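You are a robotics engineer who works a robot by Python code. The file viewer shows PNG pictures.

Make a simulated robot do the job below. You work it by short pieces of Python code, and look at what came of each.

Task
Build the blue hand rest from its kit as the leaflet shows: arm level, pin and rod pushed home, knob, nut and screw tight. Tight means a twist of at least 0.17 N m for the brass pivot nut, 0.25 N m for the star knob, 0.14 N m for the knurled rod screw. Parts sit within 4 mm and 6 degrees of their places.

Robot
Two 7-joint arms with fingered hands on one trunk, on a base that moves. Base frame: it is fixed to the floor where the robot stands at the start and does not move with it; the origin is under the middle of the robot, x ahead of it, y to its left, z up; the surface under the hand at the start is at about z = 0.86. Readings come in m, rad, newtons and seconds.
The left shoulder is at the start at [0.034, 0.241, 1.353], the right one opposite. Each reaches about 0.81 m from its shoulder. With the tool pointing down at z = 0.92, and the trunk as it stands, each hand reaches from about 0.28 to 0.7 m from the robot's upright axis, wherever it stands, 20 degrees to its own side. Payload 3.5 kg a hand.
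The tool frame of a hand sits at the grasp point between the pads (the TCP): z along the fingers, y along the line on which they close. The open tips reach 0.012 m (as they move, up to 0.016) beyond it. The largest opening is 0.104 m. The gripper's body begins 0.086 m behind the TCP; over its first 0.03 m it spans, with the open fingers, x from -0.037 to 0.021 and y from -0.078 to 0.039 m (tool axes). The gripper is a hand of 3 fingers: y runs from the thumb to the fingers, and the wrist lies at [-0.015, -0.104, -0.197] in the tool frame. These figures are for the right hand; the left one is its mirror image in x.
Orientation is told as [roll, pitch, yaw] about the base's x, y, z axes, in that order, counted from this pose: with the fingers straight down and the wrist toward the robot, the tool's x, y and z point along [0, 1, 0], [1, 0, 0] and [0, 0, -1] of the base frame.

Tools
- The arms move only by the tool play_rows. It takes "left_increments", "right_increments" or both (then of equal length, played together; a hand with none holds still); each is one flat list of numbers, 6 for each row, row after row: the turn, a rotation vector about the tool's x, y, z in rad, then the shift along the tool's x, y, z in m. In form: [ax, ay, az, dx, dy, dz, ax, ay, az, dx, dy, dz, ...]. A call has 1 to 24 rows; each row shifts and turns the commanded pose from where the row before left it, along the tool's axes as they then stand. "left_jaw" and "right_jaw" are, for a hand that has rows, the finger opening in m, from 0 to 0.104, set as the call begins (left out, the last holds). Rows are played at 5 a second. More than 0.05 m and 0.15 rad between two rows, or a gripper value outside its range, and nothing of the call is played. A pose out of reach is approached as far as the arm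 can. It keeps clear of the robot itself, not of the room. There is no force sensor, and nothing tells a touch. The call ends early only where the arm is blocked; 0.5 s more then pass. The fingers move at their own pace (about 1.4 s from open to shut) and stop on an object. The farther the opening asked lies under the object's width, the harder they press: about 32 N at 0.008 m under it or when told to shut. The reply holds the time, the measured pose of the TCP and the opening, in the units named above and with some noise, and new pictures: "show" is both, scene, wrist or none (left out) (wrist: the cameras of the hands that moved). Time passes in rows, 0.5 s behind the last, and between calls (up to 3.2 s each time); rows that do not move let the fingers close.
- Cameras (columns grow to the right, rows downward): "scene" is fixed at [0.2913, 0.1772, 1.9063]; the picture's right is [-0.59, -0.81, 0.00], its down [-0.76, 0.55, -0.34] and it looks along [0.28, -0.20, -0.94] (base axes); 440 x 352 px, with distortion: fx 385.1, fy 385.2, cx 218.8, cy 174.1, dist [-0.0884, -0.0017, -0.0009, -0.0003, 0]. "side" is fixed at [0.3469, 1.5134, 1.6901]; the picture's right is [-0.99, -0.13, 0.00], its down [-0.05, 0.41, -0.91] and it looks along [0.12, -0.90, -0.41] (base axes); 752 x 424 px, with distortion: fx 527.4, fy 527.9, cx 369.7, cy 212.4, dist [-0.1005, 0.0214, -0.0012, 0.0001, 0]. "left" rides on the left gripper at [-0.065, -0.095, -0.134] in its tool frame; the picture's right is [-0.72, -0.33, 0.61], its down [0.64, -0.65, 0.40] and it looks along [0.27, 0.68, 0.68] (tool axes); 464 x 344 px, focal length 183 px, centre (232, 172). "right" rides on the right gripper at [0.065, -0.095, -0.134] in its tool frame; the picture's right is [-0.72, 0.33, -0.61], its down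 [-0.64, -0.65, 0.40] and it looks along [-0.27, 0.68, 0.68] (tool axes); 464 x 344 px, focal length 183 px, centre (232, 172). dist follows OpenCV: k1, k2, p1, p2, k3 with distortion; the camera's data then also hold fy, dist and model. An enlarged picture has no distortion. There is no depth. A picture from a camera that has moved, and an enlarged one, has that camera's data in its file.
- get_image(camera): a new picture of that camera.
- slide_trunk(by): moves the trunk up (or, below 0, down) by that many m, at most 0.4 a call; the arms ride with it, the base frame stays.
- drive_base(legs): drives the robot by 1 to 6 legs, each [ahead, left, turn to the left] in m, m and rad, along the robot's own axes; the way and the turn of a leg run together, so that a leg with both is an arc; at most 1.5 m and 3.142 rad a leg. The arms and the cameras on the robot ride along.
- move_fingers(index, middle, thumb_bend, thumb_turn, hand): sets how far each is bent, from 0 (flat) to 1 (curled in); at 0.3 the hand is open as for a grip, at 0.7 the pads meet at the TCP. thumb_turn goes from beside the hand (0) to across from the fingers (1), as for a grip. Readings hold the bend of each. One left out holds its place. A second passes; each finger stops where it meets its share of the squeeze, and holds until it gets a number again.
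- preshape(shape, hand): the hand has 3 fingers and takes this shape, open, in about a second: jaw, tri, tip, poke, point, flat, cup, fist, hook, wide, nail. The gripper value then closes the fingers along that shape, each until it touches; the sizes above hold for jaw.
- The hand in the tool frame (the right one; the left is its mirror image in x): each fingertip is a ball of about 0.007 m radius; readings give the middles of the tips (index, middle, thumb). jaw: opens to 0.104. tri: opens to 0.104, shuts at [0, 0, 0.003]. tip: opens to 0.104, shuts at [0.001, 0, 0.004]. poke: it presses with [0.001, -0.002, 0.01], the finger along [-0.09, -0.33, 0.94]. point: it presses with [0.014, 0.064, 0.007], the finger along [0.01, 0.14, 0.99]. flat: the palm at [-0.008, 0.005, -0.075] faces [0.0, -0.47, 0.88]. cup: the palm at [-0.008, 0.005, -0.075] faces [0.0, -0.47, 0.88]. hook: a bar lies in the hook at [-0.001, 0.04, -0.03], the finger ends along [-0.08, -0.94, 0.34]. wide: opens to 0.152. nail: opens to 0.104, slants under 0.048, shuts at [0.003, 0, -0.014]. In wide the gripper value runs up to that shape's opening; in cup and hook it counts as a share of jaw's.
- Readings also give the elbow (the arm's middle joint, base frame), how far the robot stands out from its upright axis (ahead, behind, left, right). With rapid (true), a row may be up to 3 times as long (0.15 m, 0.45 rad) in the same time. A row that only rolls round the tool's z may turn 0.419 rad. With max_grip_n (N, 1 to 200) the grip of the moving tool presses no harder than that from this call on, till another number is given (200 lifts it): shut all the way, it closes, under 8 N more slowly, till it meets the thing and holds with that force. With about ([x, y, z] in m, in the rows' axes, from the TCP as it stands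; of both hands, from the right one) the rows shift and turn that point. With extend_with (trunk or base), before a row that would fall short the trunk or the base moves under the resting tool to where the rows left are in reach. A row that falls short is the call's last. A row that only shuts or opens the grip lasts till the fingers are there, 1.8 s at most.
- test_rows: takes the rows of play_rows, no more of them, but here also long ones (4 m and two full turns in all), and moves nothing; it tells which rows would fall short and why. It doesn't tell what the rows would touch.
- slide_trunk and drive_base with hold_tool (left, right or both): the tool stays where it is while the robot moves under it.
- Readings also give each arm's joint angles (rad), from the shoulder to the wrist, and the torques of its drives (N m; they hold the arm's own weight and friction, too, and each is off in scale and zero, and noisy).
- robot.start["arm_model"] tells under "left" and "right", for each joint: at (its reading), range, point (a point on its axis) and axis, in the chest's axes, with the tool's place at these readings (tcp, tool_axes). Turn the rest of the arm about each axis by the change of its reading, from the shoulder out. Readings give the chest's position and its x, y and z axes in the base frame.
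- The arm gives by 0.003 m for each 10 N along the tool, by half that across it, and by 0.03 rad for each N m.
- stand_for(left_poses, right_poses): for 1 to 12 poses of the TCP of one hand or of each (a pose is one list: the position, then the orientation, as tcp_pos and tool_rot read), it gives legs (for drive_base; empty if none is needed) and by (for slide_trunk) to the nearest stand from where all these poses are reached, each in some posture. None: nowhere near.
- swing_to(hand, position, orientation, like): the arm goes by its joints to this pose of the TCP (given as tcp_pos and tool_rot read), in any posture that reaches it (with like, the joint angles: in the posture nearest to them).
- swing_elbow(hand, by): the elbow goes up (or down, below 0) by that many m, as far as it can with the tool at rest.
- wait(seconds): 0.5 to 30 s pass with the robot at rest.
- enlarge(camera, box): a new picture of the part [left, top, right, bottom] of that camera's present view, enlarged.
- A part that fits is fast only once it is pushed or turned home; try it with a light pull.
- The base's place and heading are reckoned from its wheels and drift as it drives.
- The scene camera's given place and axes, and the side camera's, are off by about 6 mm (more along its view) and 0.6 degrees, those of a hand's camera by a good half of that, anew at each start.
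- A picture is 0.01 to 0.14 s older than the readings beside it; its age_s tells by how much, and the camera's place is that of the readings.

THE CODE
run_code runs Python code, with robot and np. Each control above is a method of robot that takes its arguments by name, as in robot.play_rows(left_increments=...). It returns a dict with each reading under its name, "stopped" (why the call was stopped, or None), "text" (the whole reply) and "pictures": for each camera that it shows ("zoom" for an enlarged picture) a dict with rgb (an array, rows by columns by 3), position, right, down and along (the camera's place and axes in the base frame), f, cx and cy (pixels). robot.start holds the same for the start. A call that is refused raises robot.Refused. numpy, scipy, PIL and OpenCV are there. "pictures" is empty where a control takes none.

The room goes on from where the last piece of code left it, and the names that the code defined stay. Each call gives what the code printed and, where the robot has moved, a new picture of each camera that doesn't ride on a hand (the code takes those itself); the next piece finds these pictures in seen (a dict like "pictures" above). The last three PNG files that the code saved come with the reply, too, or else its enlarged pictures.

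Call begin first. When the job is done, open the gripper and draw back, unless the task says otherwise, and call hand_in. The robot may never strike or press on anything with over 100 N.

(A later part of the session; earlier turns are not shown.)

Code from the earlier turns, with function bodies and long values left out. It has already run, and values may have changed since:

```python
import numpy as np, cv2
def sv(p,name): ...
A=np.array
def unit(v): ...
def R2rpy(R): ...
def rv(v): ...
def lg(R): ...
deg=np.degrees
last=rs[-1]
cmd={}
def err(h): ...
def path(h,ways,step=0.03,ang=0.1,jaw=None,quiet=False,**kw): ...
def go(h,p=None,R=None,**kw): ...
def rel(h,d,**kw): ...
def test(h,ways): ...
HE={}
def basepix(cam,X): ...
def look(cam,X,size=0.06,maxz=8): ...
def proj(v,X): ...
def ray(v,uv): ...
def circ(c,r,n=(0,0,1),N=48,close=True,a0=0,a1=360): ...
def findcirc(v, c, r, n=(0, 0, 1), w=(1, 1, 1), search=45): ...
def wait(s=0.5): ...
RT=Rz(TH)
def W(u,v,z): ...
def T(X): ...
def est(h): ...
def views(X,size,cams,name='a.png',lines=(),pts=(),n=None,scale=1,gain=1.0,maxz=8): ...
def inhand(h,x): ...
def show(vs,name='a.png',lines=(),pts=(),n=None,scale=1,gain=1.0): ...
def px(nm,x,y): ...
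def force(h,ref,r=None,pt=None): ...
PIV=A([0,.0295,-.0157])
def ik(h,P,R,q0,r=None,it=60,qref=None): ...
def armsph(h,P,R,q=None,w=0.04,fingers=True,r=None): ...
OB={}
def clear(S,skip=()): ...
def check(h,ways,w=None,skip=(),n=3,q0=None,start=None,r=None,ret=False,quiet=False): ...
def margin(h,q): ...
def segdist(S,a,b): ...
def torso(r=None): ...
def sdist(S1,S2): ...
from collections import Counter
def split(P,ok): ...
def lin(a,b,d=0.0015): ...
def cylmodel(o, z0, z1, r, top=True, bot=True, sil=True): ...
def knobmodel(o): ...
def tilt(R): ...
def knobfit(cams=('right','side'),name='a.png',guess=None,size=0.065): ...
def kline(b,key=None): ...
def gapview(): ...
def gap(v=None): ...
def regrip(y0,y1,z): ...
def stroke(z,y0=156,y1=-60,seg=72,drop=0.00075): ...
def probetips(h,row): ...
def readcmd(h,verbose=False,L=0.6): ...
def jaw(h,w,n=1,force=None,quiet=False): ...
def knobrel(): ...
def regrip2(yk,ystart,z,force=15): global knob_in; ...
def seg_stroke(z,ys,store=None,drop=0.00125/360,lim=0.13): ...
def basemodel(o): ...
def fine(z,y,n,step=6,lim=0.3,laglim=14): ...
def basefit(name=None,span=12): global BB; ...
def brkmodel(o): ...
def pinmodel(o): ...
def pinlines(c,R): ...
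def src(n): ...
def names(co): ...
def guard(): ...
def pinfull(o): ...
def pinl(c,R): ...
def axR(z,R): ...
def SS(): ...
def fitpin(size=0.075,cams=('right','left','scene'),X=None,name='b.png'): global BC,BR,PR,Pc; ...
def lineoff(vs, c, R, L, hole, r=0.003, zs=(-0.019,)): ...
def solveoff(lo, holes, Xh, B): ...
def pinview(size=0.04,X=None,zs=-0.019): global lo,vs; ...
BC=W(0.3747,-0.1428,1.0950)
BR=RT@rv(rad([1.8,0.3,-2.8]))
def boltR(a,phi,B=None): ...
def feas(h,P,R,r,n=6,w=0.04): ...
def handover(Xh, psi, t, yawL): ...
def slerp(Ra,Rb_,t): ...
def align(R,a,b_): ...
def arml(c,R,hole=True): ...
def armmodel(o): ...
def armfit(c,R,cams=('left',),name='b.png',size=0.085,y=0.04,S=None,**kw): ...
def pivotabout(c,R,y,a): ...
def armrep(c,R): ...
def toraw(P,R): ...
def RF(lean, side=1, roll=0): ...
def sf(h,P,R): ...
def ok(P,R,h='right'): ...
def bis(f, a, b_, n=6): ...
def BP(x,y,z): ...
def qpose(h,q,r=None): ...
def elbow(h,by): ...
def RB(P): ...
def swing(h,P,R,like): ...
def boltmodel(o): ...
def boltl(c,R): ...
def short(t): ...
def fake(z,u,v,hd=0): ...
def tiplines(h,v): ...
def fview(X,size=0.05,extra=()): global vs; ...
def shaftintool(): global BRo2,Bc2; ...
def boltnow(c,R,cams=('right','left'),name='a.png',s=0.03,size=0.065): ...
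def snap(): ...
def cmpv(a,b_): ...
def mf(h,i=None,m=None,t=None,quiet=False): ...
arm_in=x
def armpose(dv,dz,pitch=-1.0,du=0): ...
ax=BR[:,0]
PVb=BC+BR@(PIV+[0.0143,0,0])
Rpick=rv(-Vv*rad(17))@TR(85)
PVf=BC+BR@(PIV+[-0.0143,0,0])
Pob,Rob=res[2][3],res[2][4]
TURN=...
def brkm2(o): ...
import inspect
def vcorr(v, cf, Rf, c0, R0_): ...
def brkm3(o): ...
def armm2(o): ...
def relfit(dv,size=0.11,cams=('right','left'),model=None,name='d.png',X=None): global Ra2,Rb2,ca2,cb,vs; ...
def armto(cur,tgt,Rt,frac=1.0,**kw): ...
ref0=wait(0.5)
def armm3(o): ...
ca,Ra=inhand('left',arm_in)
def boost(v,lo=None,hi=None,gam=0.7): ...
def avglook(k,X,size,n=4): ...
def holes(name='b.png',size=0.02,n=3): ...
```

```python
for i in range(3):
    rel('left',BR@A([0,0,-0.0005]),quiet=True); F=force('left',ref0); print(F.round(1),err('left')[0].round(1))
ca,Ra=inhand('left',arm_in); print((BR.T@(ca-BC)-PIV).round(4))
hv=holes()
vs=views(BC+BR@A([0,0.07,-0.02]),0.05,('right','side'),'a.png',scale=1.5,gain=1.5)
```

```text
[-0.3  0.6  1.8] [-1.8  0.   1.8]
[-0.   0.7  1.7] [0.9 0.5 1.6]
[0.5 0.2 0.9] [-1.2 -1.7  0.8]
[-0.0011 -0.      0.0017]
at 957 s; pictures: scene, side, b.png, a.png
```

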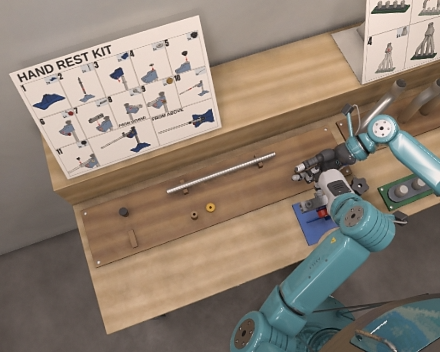

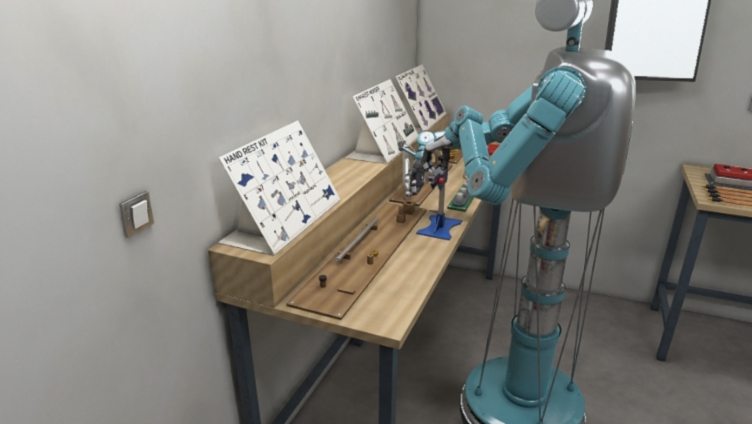

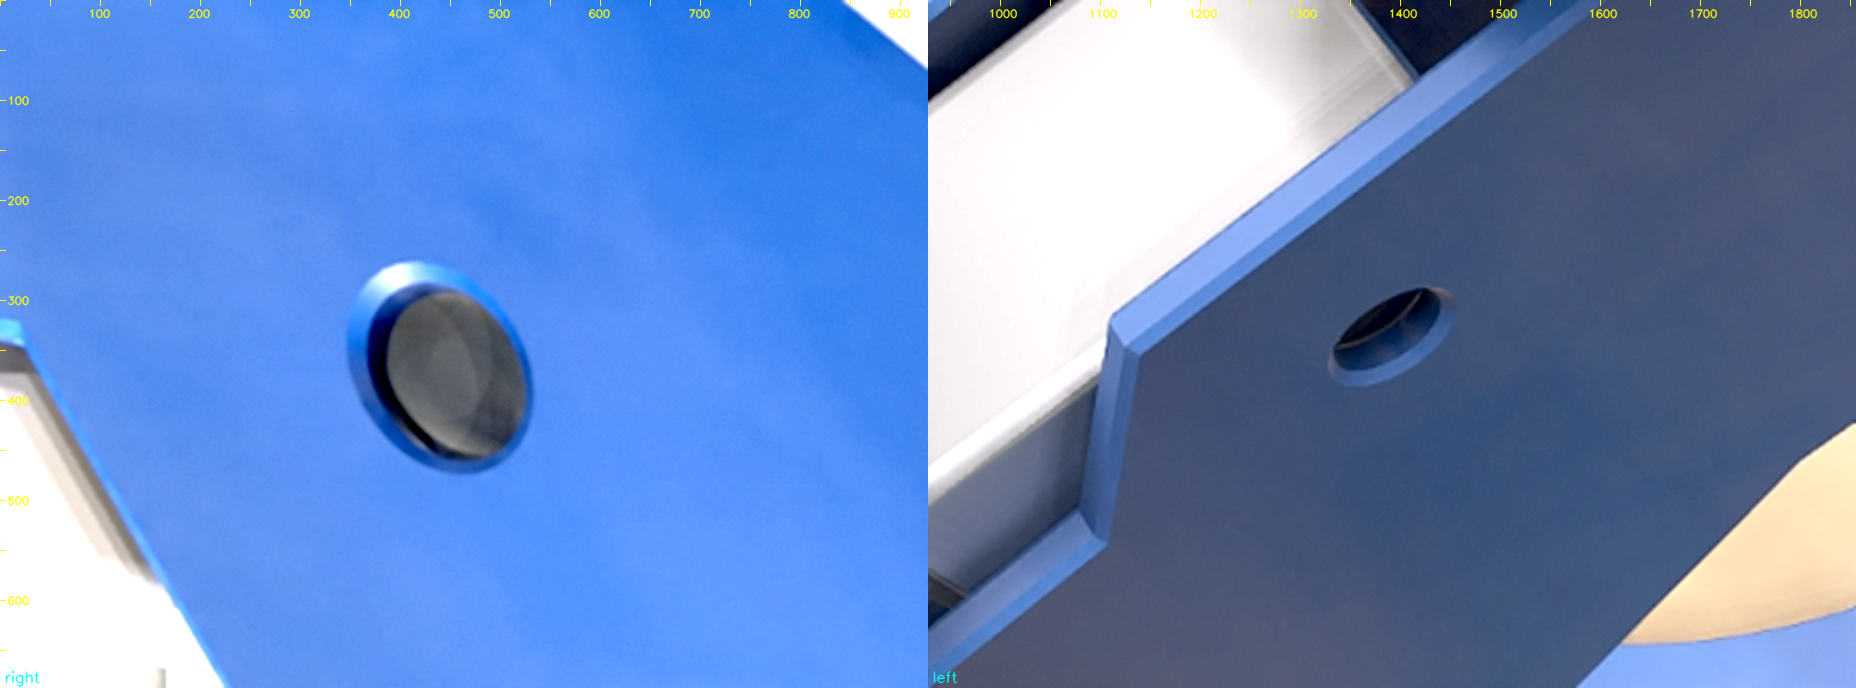

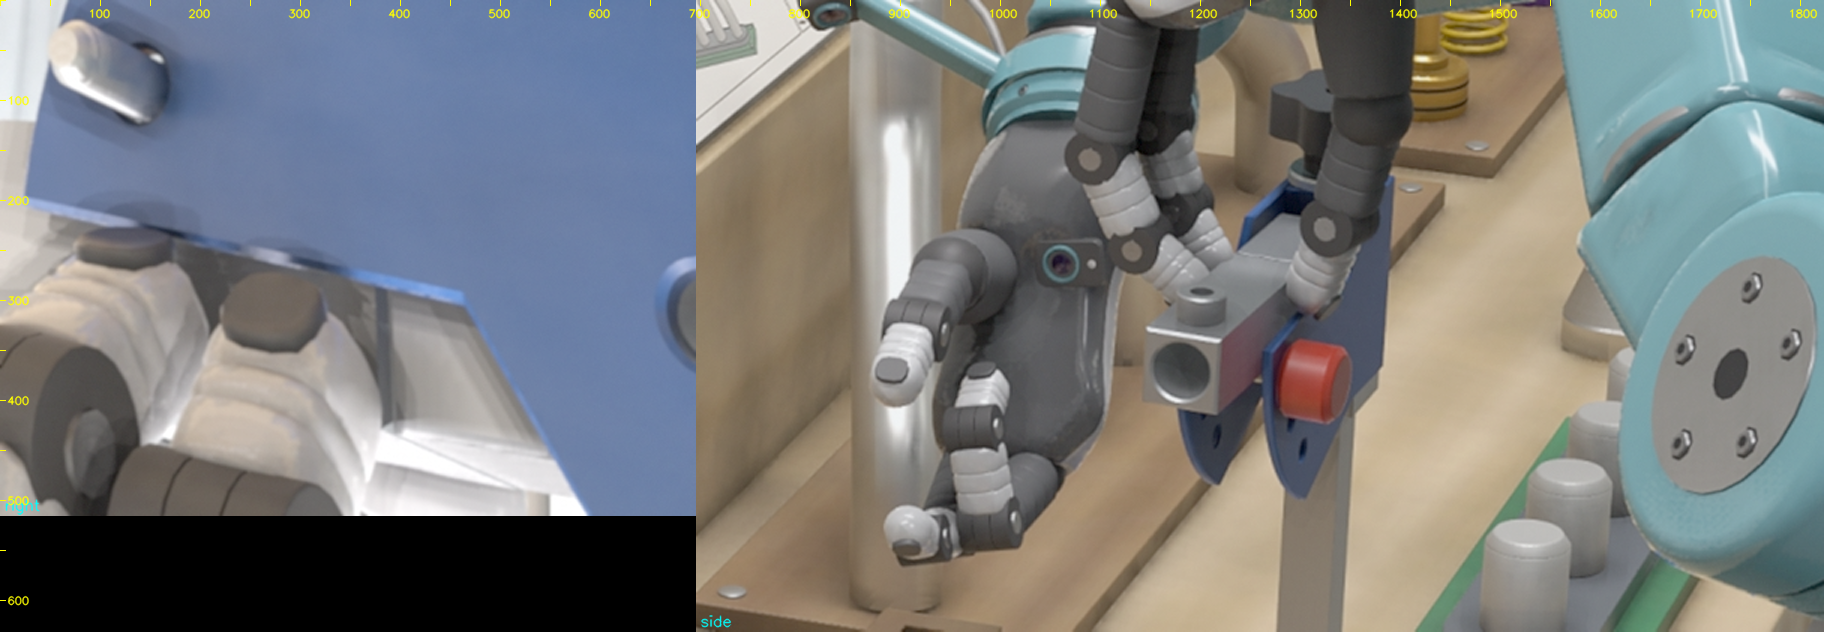

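```python
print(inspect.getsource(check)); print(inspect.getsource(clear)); print({k:(v if not isinstance(v,tuple) else [np.round(x,3) for x in v]) for k,v in OB.items()})
o,_=hv['right']['o'],0
# true hole centre in the right camera
v,uv=px('b',440,367); oo,d=ray(v,uv); Xh=oo+d*((PVb-oo)@ax)/(d@ax); print('hole',T(Xh).round(4),T(PVb).round(4))
for dd in (0.16,0.18):
    dP=Xh+ax*dd-o
    print(dd,T(dP).round(3)); print(test('right',[(cmd['right'][0]+dP,cmd['right'][1])])[:150]); check('right',[(cmd['right'][0]+dP,cmd['right'][1])],w=0.031)
```

```text
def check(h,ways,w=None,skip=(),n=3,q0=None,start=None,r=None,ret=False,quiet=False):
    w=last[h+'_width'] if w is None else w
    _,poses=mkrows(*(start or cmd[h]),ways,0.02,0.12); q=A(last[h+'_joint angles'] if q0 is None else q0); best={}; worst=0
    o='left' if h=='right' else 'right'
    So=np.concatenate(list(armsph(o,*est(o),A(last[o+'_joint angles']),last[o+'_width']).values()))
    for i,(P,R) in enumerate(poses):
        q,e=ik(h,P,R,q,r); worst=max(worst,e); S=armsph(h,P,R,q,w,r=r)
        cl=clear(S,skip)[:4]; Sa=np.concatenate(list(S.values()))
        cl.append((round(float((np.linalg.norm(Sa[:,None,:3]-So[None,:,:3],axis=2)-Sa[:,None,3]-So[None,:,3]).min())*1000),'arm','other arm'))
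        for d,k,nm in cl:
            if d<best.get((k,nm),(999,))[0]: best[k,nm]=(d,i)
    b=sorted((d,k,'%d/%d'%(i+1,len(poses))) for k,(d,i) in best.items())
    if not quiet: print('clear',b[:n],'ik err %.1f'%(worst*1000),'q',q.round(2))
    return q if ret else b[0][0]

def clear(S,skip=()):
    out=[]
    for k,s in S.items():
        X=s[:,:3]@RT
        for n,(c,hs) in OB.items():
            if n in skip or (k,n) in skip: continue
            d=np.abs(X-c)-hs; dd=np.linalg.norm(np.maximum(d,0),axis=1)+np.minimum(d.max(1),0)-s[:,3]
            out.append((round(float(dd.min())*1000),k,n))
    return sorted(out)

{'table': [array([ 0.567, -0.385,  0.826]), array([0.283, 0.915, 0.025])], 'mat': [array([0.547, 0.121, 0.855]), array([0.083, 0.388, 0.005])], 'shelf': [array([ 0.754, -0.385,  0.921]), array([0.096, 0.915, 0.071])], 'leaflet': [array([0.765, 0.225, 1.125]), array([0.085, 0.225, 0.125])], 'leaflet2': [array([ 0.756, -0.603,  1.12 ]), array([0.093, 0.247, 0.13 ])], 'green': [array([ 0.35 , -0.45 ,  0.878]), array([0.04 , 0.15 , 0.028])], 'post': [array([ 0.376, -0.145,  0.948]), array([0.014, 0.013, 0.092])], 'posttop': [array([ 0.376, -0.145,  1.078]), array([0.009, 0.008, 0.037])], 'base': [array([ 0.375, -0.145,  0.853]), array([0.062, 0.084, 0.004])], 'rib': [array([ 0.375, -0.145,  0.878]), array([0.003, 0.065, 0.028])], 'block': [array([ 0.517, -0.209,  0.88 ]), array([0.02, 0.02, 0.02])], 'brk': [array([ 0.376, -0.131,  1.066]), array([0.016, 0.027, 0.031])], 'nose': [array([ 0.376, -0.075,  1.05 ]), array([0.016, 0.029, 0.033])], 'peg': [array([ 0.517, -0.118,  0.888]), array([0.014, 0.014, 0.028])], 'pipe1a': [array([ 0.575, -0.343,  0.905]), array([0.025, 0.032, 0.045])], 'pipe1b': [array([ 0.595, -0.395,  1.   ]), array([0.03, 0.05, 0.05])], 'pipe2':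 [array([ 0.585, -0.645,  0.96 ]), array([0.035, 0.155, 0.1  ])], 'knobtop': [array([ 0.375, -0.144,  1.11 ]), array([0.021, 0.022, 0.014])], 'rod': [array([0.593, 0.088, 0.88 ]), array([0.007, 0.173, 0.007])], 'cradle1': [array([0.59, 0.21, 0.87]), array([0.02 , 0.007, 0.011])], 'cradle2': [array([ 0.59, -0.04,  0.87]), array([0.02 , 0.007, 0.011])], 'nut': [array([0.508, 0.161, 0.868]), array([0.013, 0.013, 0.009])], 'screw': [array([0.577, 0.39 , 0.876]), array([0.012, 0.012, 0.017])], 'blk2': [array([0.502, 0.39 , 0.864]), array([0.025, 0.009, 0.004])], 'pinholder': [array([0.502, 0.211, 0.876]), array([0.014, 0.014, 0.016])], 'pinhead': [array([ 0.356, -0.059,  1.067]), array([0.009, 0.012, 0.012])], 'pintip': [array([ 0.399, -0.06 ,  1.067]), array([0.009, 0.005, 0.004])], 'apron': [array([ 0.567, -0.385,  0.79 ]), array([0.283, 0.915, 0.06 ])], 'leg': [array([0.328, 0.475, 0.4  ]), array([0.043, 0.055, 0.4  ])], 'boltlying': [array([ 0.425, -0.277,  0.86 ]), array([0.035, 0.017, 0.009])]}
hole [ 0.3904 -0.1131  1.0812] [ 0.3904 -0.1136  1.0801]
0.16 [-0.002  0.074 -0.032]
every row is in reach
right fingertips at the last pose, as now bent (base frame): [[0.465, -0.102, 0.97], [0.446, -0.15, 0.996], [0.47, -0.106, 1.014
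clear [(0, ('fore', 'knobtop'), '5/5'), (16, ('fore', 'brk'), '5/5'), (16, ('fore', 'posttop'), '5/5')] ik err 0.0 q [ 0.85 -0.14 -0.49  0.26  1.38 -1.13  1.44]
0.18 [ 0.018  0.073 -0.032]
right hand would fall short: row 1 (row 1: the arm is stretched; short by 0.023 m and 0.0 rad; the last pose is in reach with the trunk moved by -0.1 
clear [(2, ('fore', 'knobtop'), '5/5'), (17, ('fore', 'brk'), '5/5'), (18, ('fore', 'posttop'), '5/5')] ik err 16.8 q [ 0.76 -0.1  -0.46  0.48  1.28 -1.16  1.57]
at 957 s; pictures: scene, side
```

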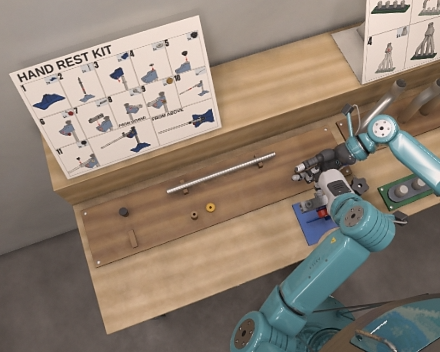

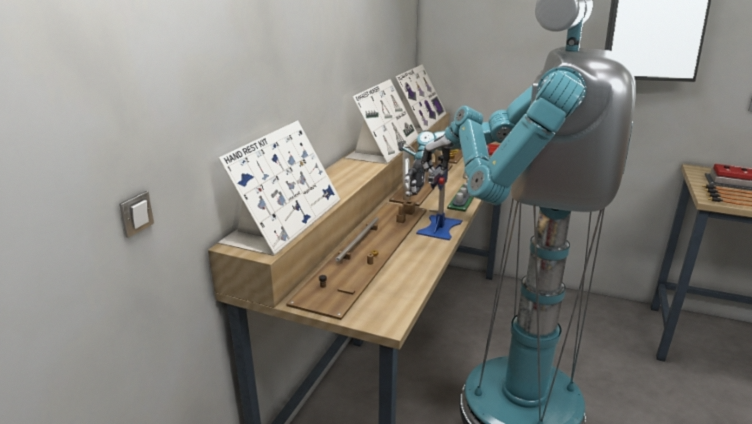

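```python
def onaxis_obs(h,X,dirv,ds,Rref,N=1500,sig=0.35,seed=0,mind=0.02,w=0.031,q0=None,top=5):
    rng=np.random.default_rng(seed); out=[]; q0=A(last[h+'_joint angles']) if q0 is None else q0; o_='left' if h=='right' else 'right'
    So=np.concatenate(list(armsph(o_,*est(o_),A(last[o_+'_joint angles']),last[o_+'_width']).values())); why=Counter(); TS=torso()
    for i in range(N):
        R=rv(rng.normal(0,sig,3))@Rref; dd=rng.uniform(*ds); o=X+dirv*dd; P=o-R@HE[h][0]; a=(R@HE[h][1]).T@(-dirv)
        if a[2]<0.3 or abs(a[0]/a[2])>1.1 or abs(a[1]/a[2])>0.8: why['fov']+=1; continue
        S=armsph(h,P,R,None,w); own=np.concatenate([S['fingers'],S['palm'],S['flange']])
        if segdist(own,o-dirv*0.03,X)<0.006: why['own']+=1; continue
        if clear(S)[0][0]<mind*1000: why['hand']+=1; continue
        q,e=ik(h,P,R,q0,None,50)
        if e>5e-4 or margin(h,q)<0.1: why['ik']+=1; continue
        S=armsph(h,P,R,q,w); Sa=np.concatenate(list(S.values())); cl=min(clear(S)[0][0]/1000,sdist(Sa,So))
        if cl<mind: why['arm']+=1; continue
        out.append((min(cl,0.04)*20-0.5*np.linalg.norm(lg(R@Rref.T))-0.1*np.linalg.norm(q-q0),P,R,q,cl,dd,a))
    out.sort(key=lambda x:-x[0]); print(dict(why),len(out))
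    for s,P,R,q,cl,dd,a in out[:top]: print(round(s,2),T(P).round(3),'d',round(dd,3),'rot',deg(T(lg(R@Rref.T))).round(0),'q',q.round(2),'clear',round(cl,3),(a/a[2]).round(2))
    return out
oo_=onaxis_obs('right',Xh,ax,(0.10,0.18),Rob,N=2500)
```

```text
{'fov': 2146, 'hand': 66, 'own': 287, 'ik': 1} 0
at 957 s; pictures: none, as the robot has not moved
```

```python
print(T(ax), (Rob@HE['right'][1]).T@(-ax), T(Rob@HE['right'][1][:,2]), T(Rob[:,2]), T(Rob[:,1]))
def onaxis_obs(h,X,dirv,ds,Rref,N=1500,seed=0,mind=0.02,w=0.031,q0=None,top=5,maxrot=1.6):
    rng=np.random.default_rng(seed); out=[]; q0=A(last[h+'_joint angles']) if q0 is None else q0; o_='left' if h=='right' else 'right'
    So=np.concatenate(list(armsph(o_,*est(o_),A(last[o_+'_joint angles']),last[o_+'_width']).values())); why=Counter(); d=-dirv
    for i in range(N):
        a=unit([rng.uniform(-1.15,1.15),rng.uniform(-.82,.82),1]); Rc=rv(unit(np.cross(a,d))*np.arccos(a@d)); Rc=rv(d*rng.uniform(0,2*np.pi))@Rc
        R=Rc@HE[h][1].T; dd=rng.uniform(*ds); o=X+dirv*dd; P=o-R@HE[h][0]
        if np.linalg.norm(lg(R@Rref.T))>maxrot: why['rot']+=1; continue
        S=armsph(h,P,R,None,w); own=np.concatenate([S['fingers'],S['palm'],S['flange']])
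        if segdist(own,o-dirv*0.03,X)<0.003: why['own']+=1; continue
        if clear(S)[0][0]<mind*1000: why['hand']+=1; continue
        q,e=ik(h,P,R,q0,None,50)
        if e>5e-4 or margin(h,q)<0.08: why['ik']+=1; continue
        S=armsph(h,P,R,q,w); Sa=np.concatenate(list(S.values())); cl=min(clear(S)[0][0]/1000,sdist(Sa,So))
        if cl<mind: why['arm']+=1; continue
        out.append((min(cl,0.04)*20-0.5*np.linalg.norm(lg(R@Rref.T))-0.1*np.linalg.norm(q-q0),P,R,q,cl,dd,a))
    out.sort(key=lambda x:-x[0]); print(dict(why),len(out))
    for s,P,R,q,cl,dd,a in out[:top]: print(round(s,2),T(P).round(3),'d',round(dd,3),'rot',deg(T(lg(R@Rref.T))).round(0),'q',q.round(2),'clear',round(cl,3),(a/a[2]).round(2))
    return out
oo_=onaxis_obs('right',Xh,ax,(0.08,0.19),Rob,N=5000,mind=0.012)
```

```text
[ 0.9988 -0.0488 -0.006 ] [0.7367 0.561  0.3775] [-0.3476  0.6987 -0.6253] [0.0174 0.9996 0.0218] [-0.1398  0.024  -0.9899]
{'rot': 3564, 'own': 606, 'hand': 704, 'ik': 123, 'arm': 3} 0
at 957 s; pictures: none, as the robot has not moved
```

```python
def holeov(v,s,Xo,off=(0,0),rr=(0.004,0.0033,0.0041,0.0033),k=3.0,half=65,arm=True):
    n=ax*s; uv=proj(v,Xo); x0,y0=int(uv[0])-half,int(uv[1])-half
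    sub=dict(v,rgb=v['rgb'][y0:y0+2*half,x0:x0+2*half]); b=boost(sub,hi=np.percentile(sub['rgb'],60),gam=0.8)['rgb']
    im=cv2.resize(b,None,fx=k,fy=k,interpolation=cv2.INTER_CUBIC); im2=im.copy(); D=BR@A([0,off[0],off[1]])
    Ls=[(circ(Xo,rr[0],n),(0,255,0)),(circ(Xo-n*0.0007,rr[1],n),(0,255,0)),(circ(Xo-n*0.0028,rr[1],n),(255,255,0))]
    if arm: Ls+=[(circ(Xo-n*0.0033+D,rr[2],n),(255,0,255)),(circ(Xo-n*0.0041+D,rr[3],n),(255,0,0))]
    for L,col in Ls:
        L=L[0] if isinstance(L,tuple) else L
        p=(proj(v,A(L))-[x0,y0])*k-0.5; cv2.polylines(im2,[np.round(p*16).astype(np.int32)],False,col,1,cv2.LINE_AA,4)
    return np.hstack([im,im2])
v,uv=px('b',439,368); oo,d=ray(v,uv); Xh=oo+d*((PVb-oo)@ax)/(d@ax)
v2,uv=px('b',1391,336); oo,d=ray(v2,uv); Xf=oo+d*((PVf-oo)@ax)/(d@ax); print(T(Xh).round(4),T(Xf).round(4),T(PVf))
sv(np.vstack([holeov(hv['right'],1,Xh,k=4),holeov(hv['left'],-1,Xf,k=4)]),'c.png')
```

```text
[ 0.3904 -0.113   1.0813] [ 0.3618 -0.1123  1.0802] [ 0.3618 -0.1122  1.0803]
at 957 s; pictures: c.png
```

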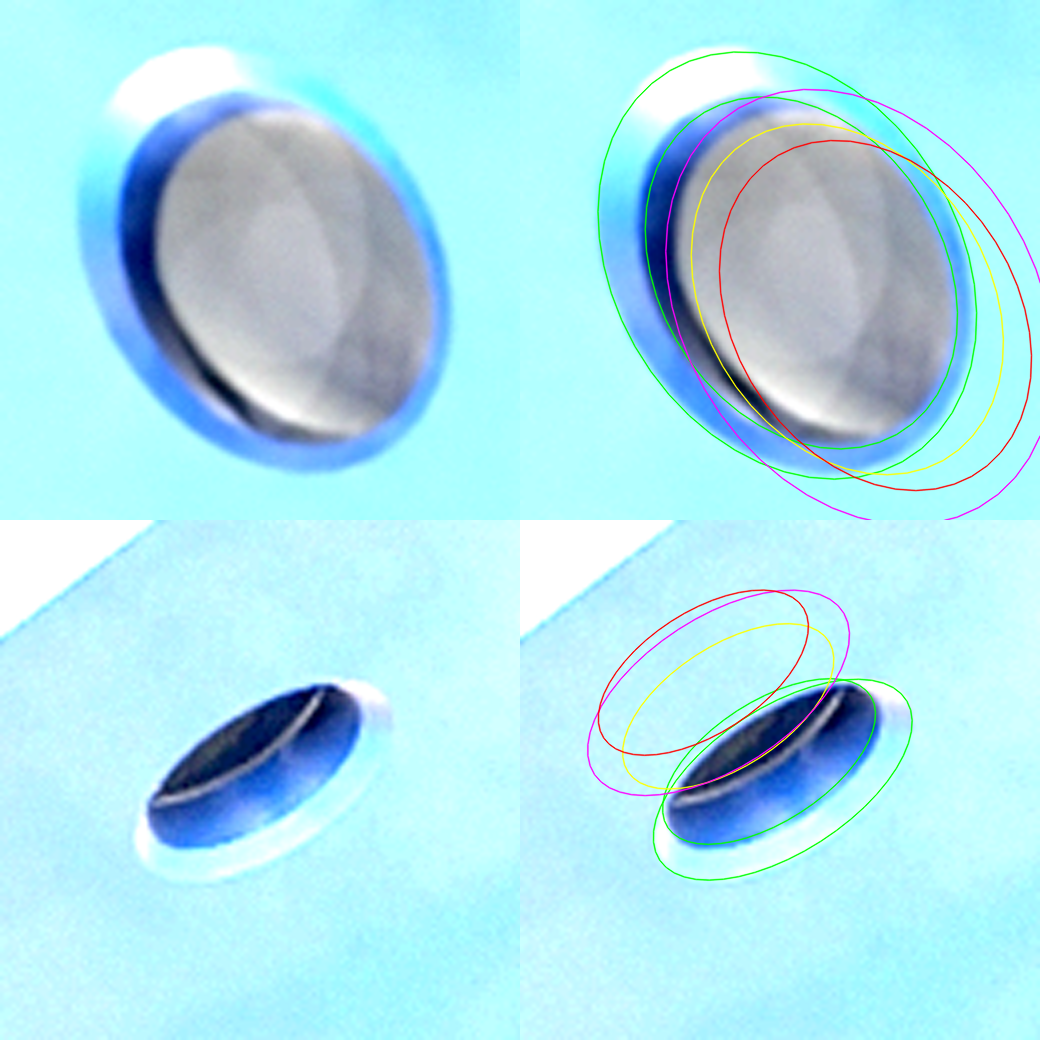

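```python
hs=[hv]; ps=[inhand('left',arm_in)[0]]
for d in ((0,0,0.001),(0,-0.001,0),(0,-0.001,0)):
    rel('left',BR@A(d),quiet=True); wait(0.5); F=force('left',ref0); ca,Ra=inhand('left',arm_in); print(F.round(1),(BR.T@(ca-BC)-PIV).round(4))
    hs.append({'right':avglook('right',PVb,0.02,3),'left':avglook('left',PVf,0.02,3)}); ps.append(ca)
def centre(v,c):
    uv,info=findcirc(v,c,0.004,ax,w=(1,1,1),search=20); o,d=ray(v,uv); return o+d*((c-o)@ax)/(d@ax)
def same(v,v0,X):  # the right camera has not moved: use the first one's pose
    return dict(v,o=v0['o'],R=v0['R'])
ims=[holeov(same(h['right'],hv['right'],Xh),1,Xh,k=3.5) for h in hs]
sv(np.vstack([np.hstack(ims[:2]),np.hstack(ims[2:])]),'c.png')
print([(h['right']['cx'],h['right']['cy']) for h in hs])
```

```text
[-0.7  0.9  2.5] [-0.0013  0.0009  0.0031]
[-0.5  0.8  2.2] [-0.0011 -0.0012  0.0036]
[-0.6  0.6  1.9] [-0.0011 -0.0019  0.0041]
[(-696.0, -888.0), (-688.0, -888.0), (-696.0, -888.0), (-696.0, -888.0)]
at 960 s; pictures: scene, side, c.png
```

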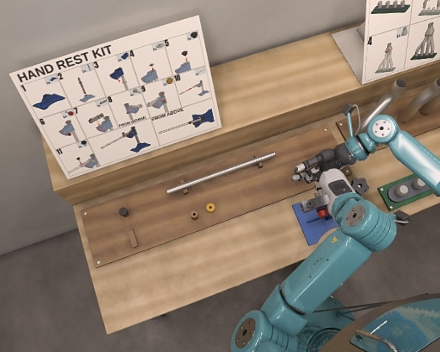

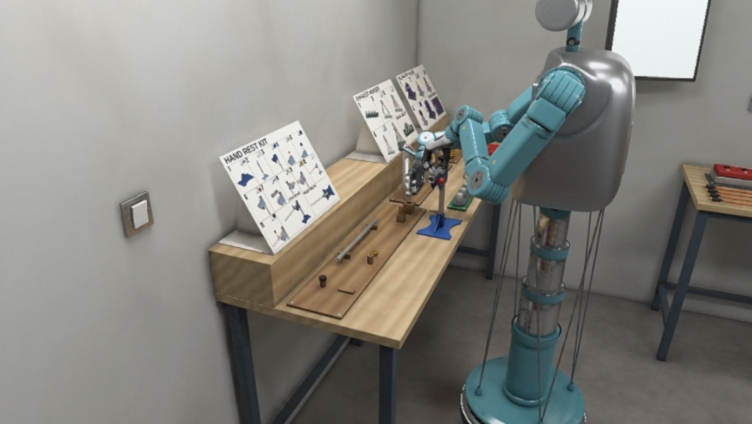

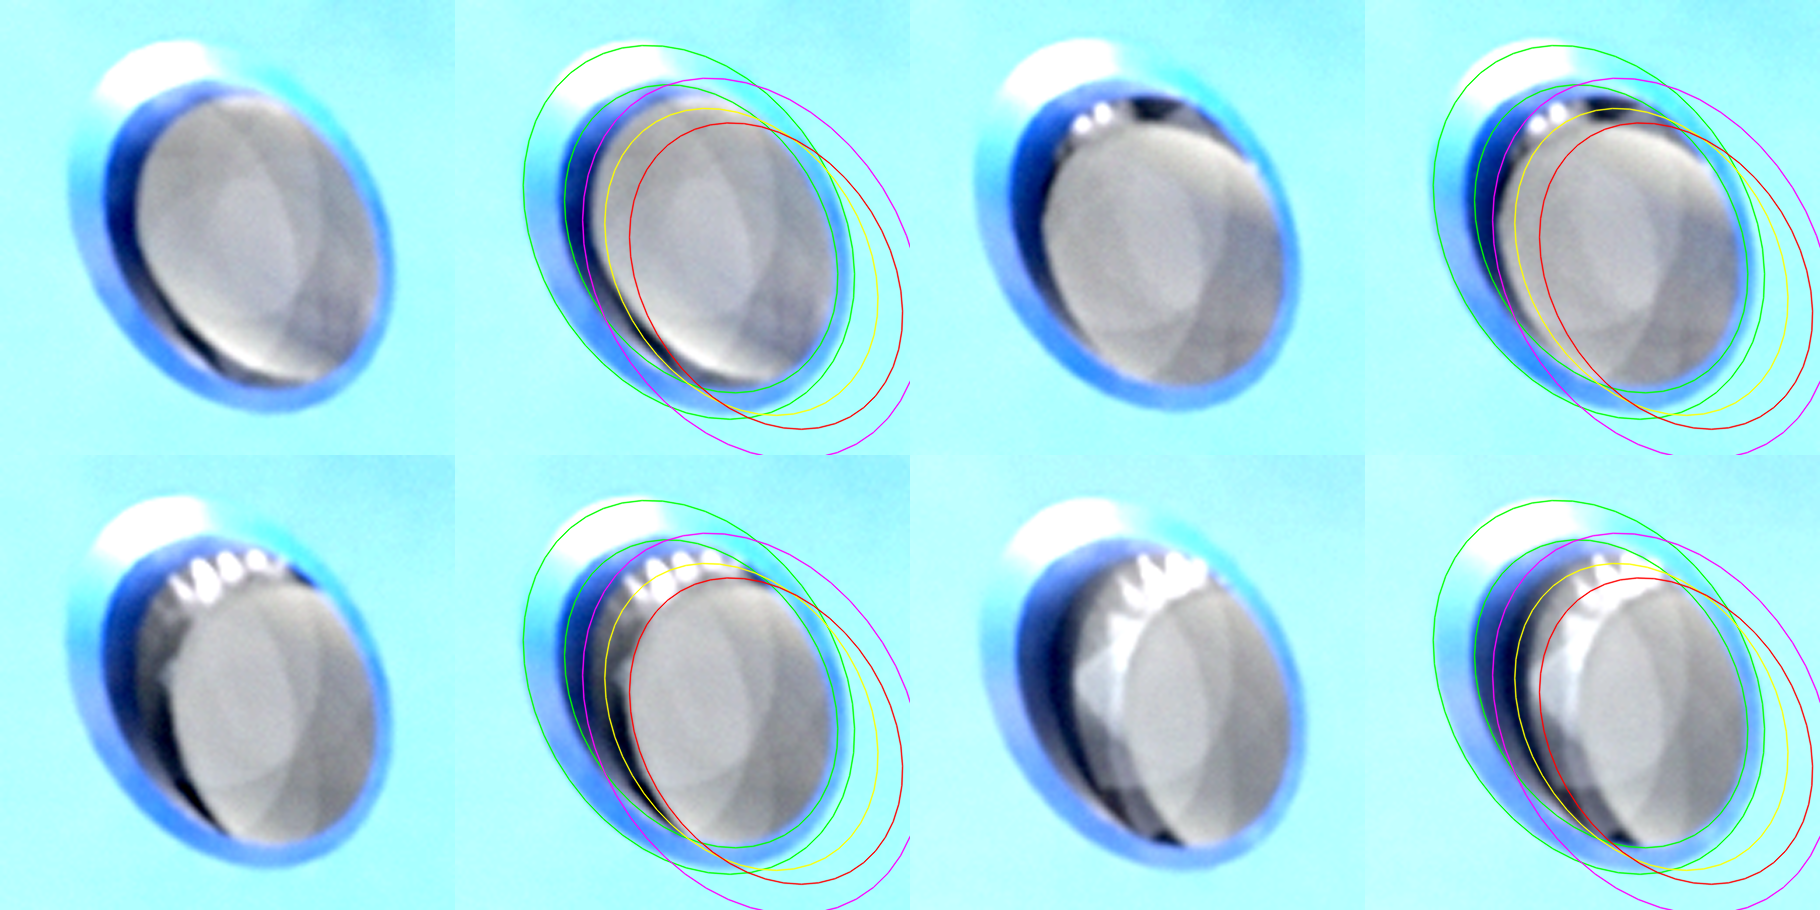

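```python
rel('left',BR@A([0,0.0009,-0.0001]),quiet=True); wait(0.5)
h5={'right':avglook('right',PVb,0.02,3)}
sv(holeov(same(h5['right'],hv['right'],Xh),1,Xh,k=4),'c.png')
ca,Ra=inhand('left',arm_in); print((BR.T@(ca-BC)-PIV).round(4),deg(lg(BR.T@Ra)).round(2))
cA=(Xh+Xf)/2
vs=views(BC+BR@A([0,0.075,-0.015]),0.10,('right','side'),'a.png',lines=arml(cA,BR),scale=1.5,gain=1.4)
```

```text
[-0.0007 -0.0008  0.0034] [-1.51 -0.91 -0.39]
at 961 s; pictures: scene, side, c.png, a.png
```

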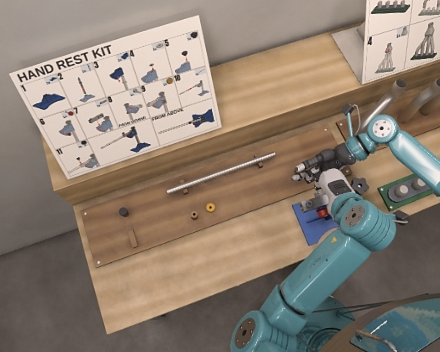

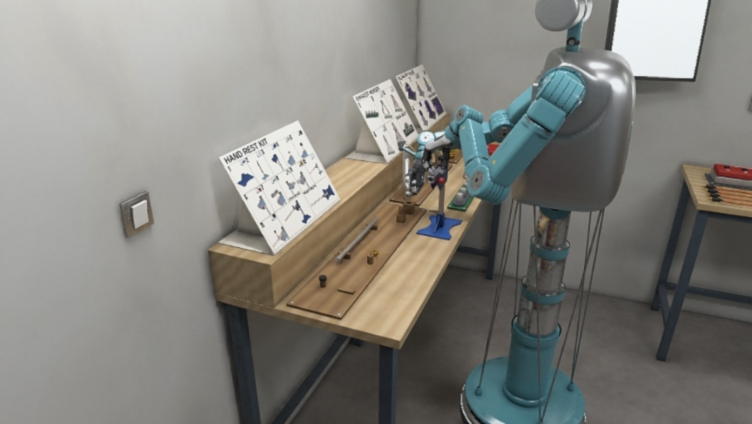

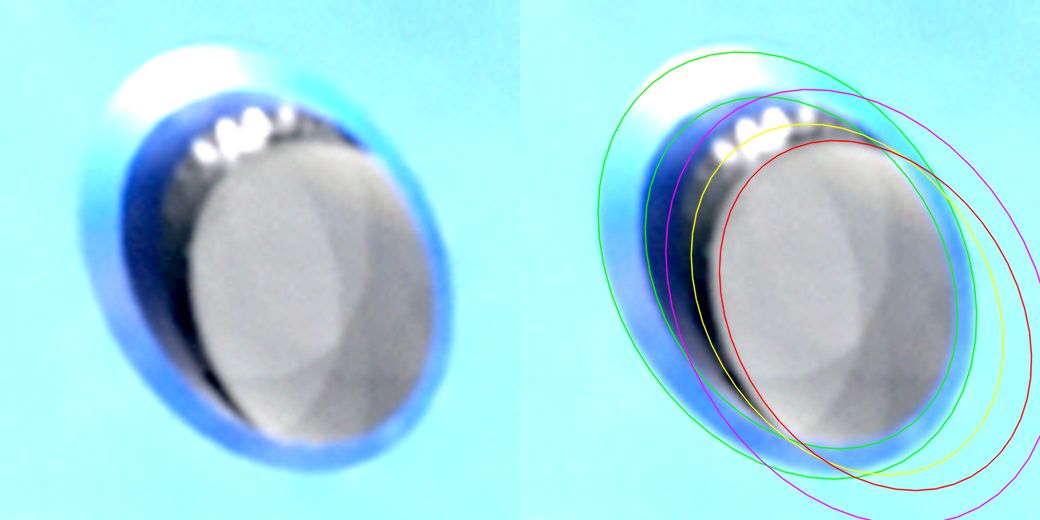

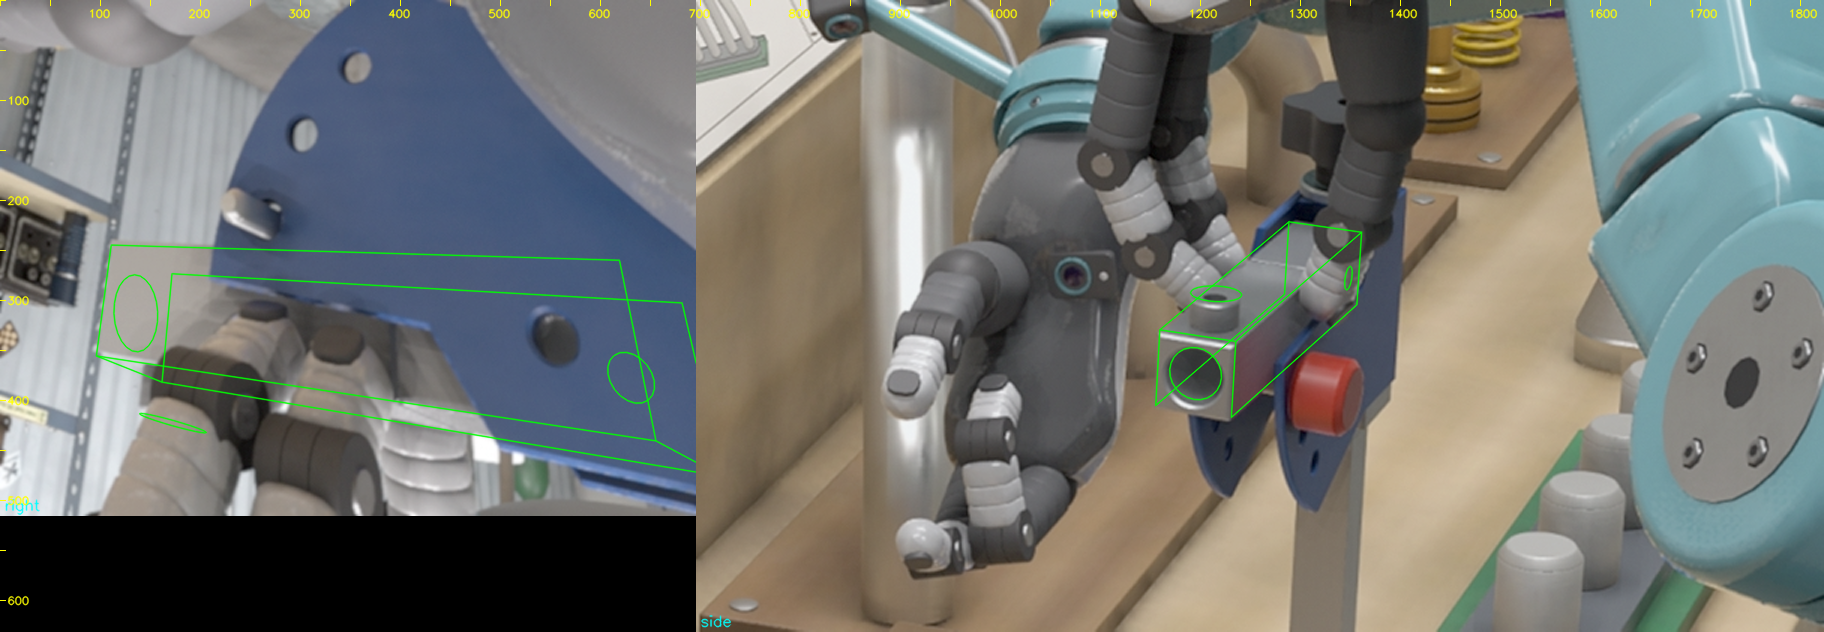

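```python
rel('left',BR@A([0,-0.0002,0]),quiet=True); wait(0.5)
LREF=avglook('left',BC+BR@A([0,0.035,-0.008]),0.05,2)
uvl,dl,fl=basepix('left',BC+BR@A([0,0.035,-0.008])); LBX=[int(uvl[0])-46,int(uvl[1])-34,int(uvl[0])+46,int(uvl[1])+34]
def lsnap(): return robot.enlarge(camera='left',box=LBX)['pictures']['zoom']['rgb'].copy()
L0=lsnap(); cmdL0=cmd['left']
print(len(TURN),[(T(p).round(3).tolist(),deg(R2rpy(RT.T@R)).round(0).tolist()) for p,R in TURN])
back=[(W(.465,-.16,1.04),Rob)]+TURN[::-1]+[(W(.405,-.30,1.03),Rpick)]
print(test('right',back)[:300]); check('right',back,w=0.031)
print(last['chest_position'] if 'chest_position' in last else [k for k in last if 'chest' in k])
sv(L0,'c.png')
```

```text
3 [([0.42, -0.29, 1.05], [13.0, 9.0, 57.0]), ([0.435, -0.26, 1.06], [36.0, 31.0, 35.0]), ([0.445, -0.22, 1.06], [56.0, 59.0, 19.0])]
every row is in reach
right fingertips at the last pose, as now bent (base frame): [[0.325, -0.375, 1.026], [0.309, -0.398, 1.077], [0.309, -0.417, 1.026]]
clear [(49, ('flange', 'knobtop'), '1/37'), (50, ('palm', 'brk'), '1/37'), (52, ('palm', 'post'), '1/37')] ik err 0.0 q [ 0.32  0.86 -0.54  1.76  1.36 -1.01 -1.22]
['chest position', 'chest axes']
at 963 s; pictures: scene, side, c.png
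```

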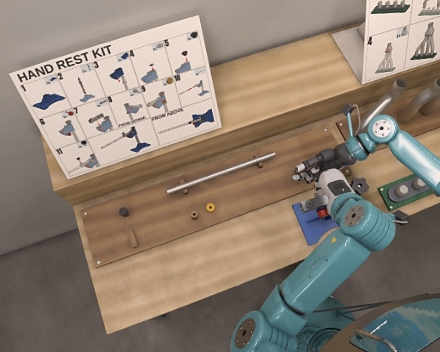

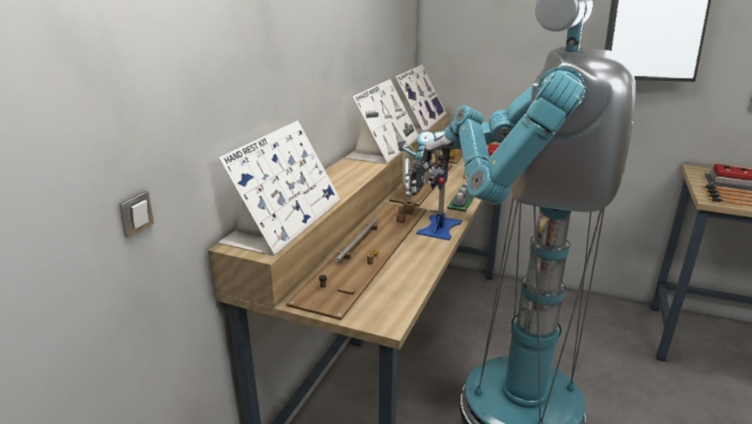

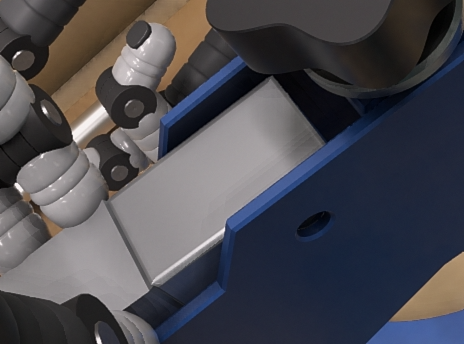

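```python
c0=A(last['chest position'])
path('right',back,step=0.02,ang=0.08); print(A(last['chest position'])-c0)
sv(np.hstack([L0,lsnap(),cmpv(L0,lsnap())]),'c.png')
go('right',W(.405,-.29,0.95),Rpick,step=0.02)
vs=views(W(.43,-.275,.857),0.14,('right',),'a.png',scale=2,gain=1.2)
```

```text
right t 974.4 p [ 0.3141 -0.3943  1.0304] rpy [-16.7  -1.2  70.1] err mm [1.  0.7 0.4] deg [-0.17  0.28 -0.09] w 0.031 q [ 0.33  0.85 -0.54  1.76  1.36 -1.02 -1.22]
[0.     0.0001 0.    ]
right t 975.9 p [ 0.317  -0.3834  0.9494] rpy [-16.6  -1.3  70.1] err mm [ 1.3  2.  -0.6] deg [-0.06  0.43 -0.03] w 0.031 q [ 0.3   0.72 -0.6   1.53  1.33 -0.91 -1.4 ]
at 976 s; pictures: scene, side, c.png, a.png
```

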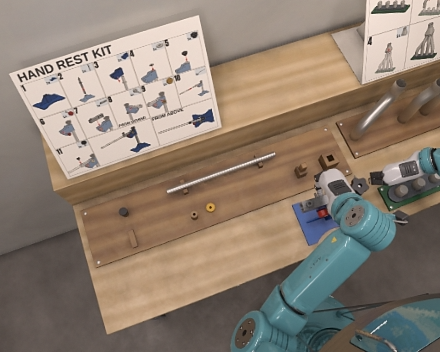

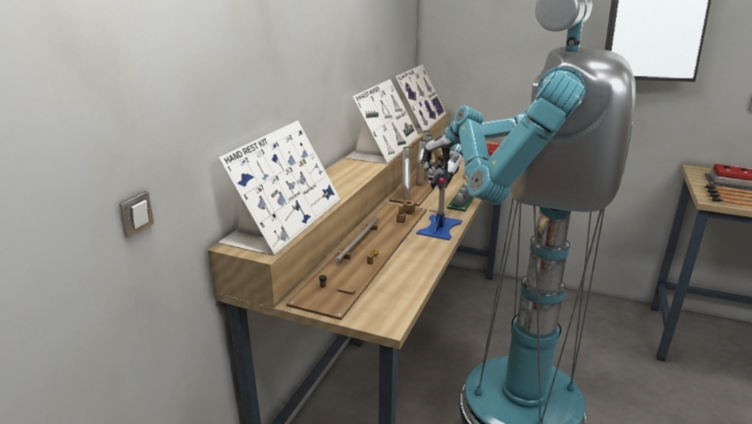

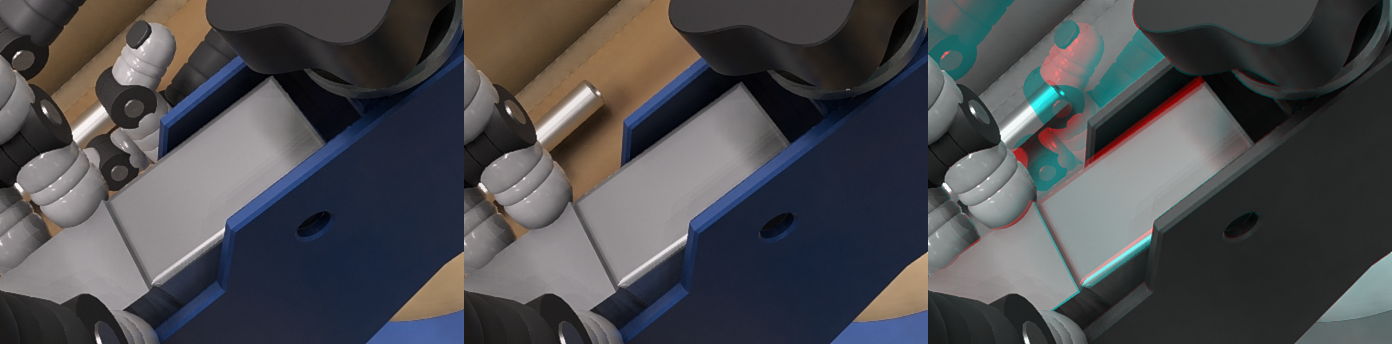

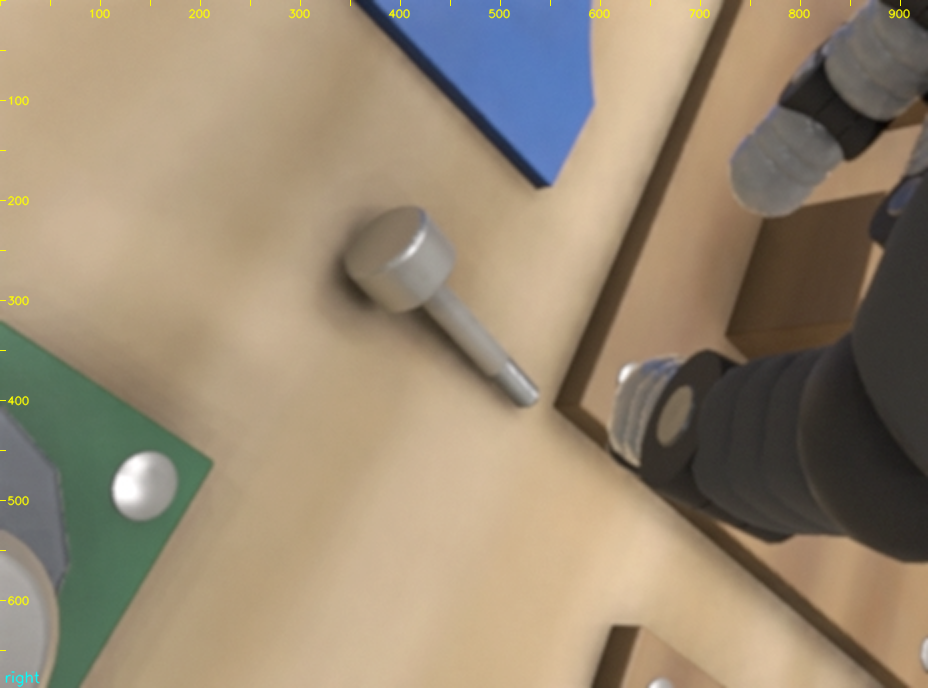

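```python
L1=lsnap(); t1=last['clock']; wait(3); L2=lsnap(); print(t1,last['clock'],last['left_bend'],last['left_width'],(A(last['left_fingertips'])*1000).round(1).tolist())
im=np.hstack([cmpv(L0,L1),cmpv(L1,L2)]); sv(cv2.resize(im,None,fx=2,fy=2,interpolation=cv2.INTER_CUBIC),'c.png')
vs2=views(BC+BR@A([0,0.08,-0.015]),0.07,('side',),'b.png',lines=arml(cA,BR),scale=1.5,gain=1.4)
```

```text
975.9 980.3 [0.64, 0.63, 0.66, 1.0] 0.0156 [[-6.2, 14.4, 3.5], [11.5, 17.6, 2.7], [-1.3, -15.0, 4.2]]
at 980 s; pictures: scene, side, c.png, b.png
```

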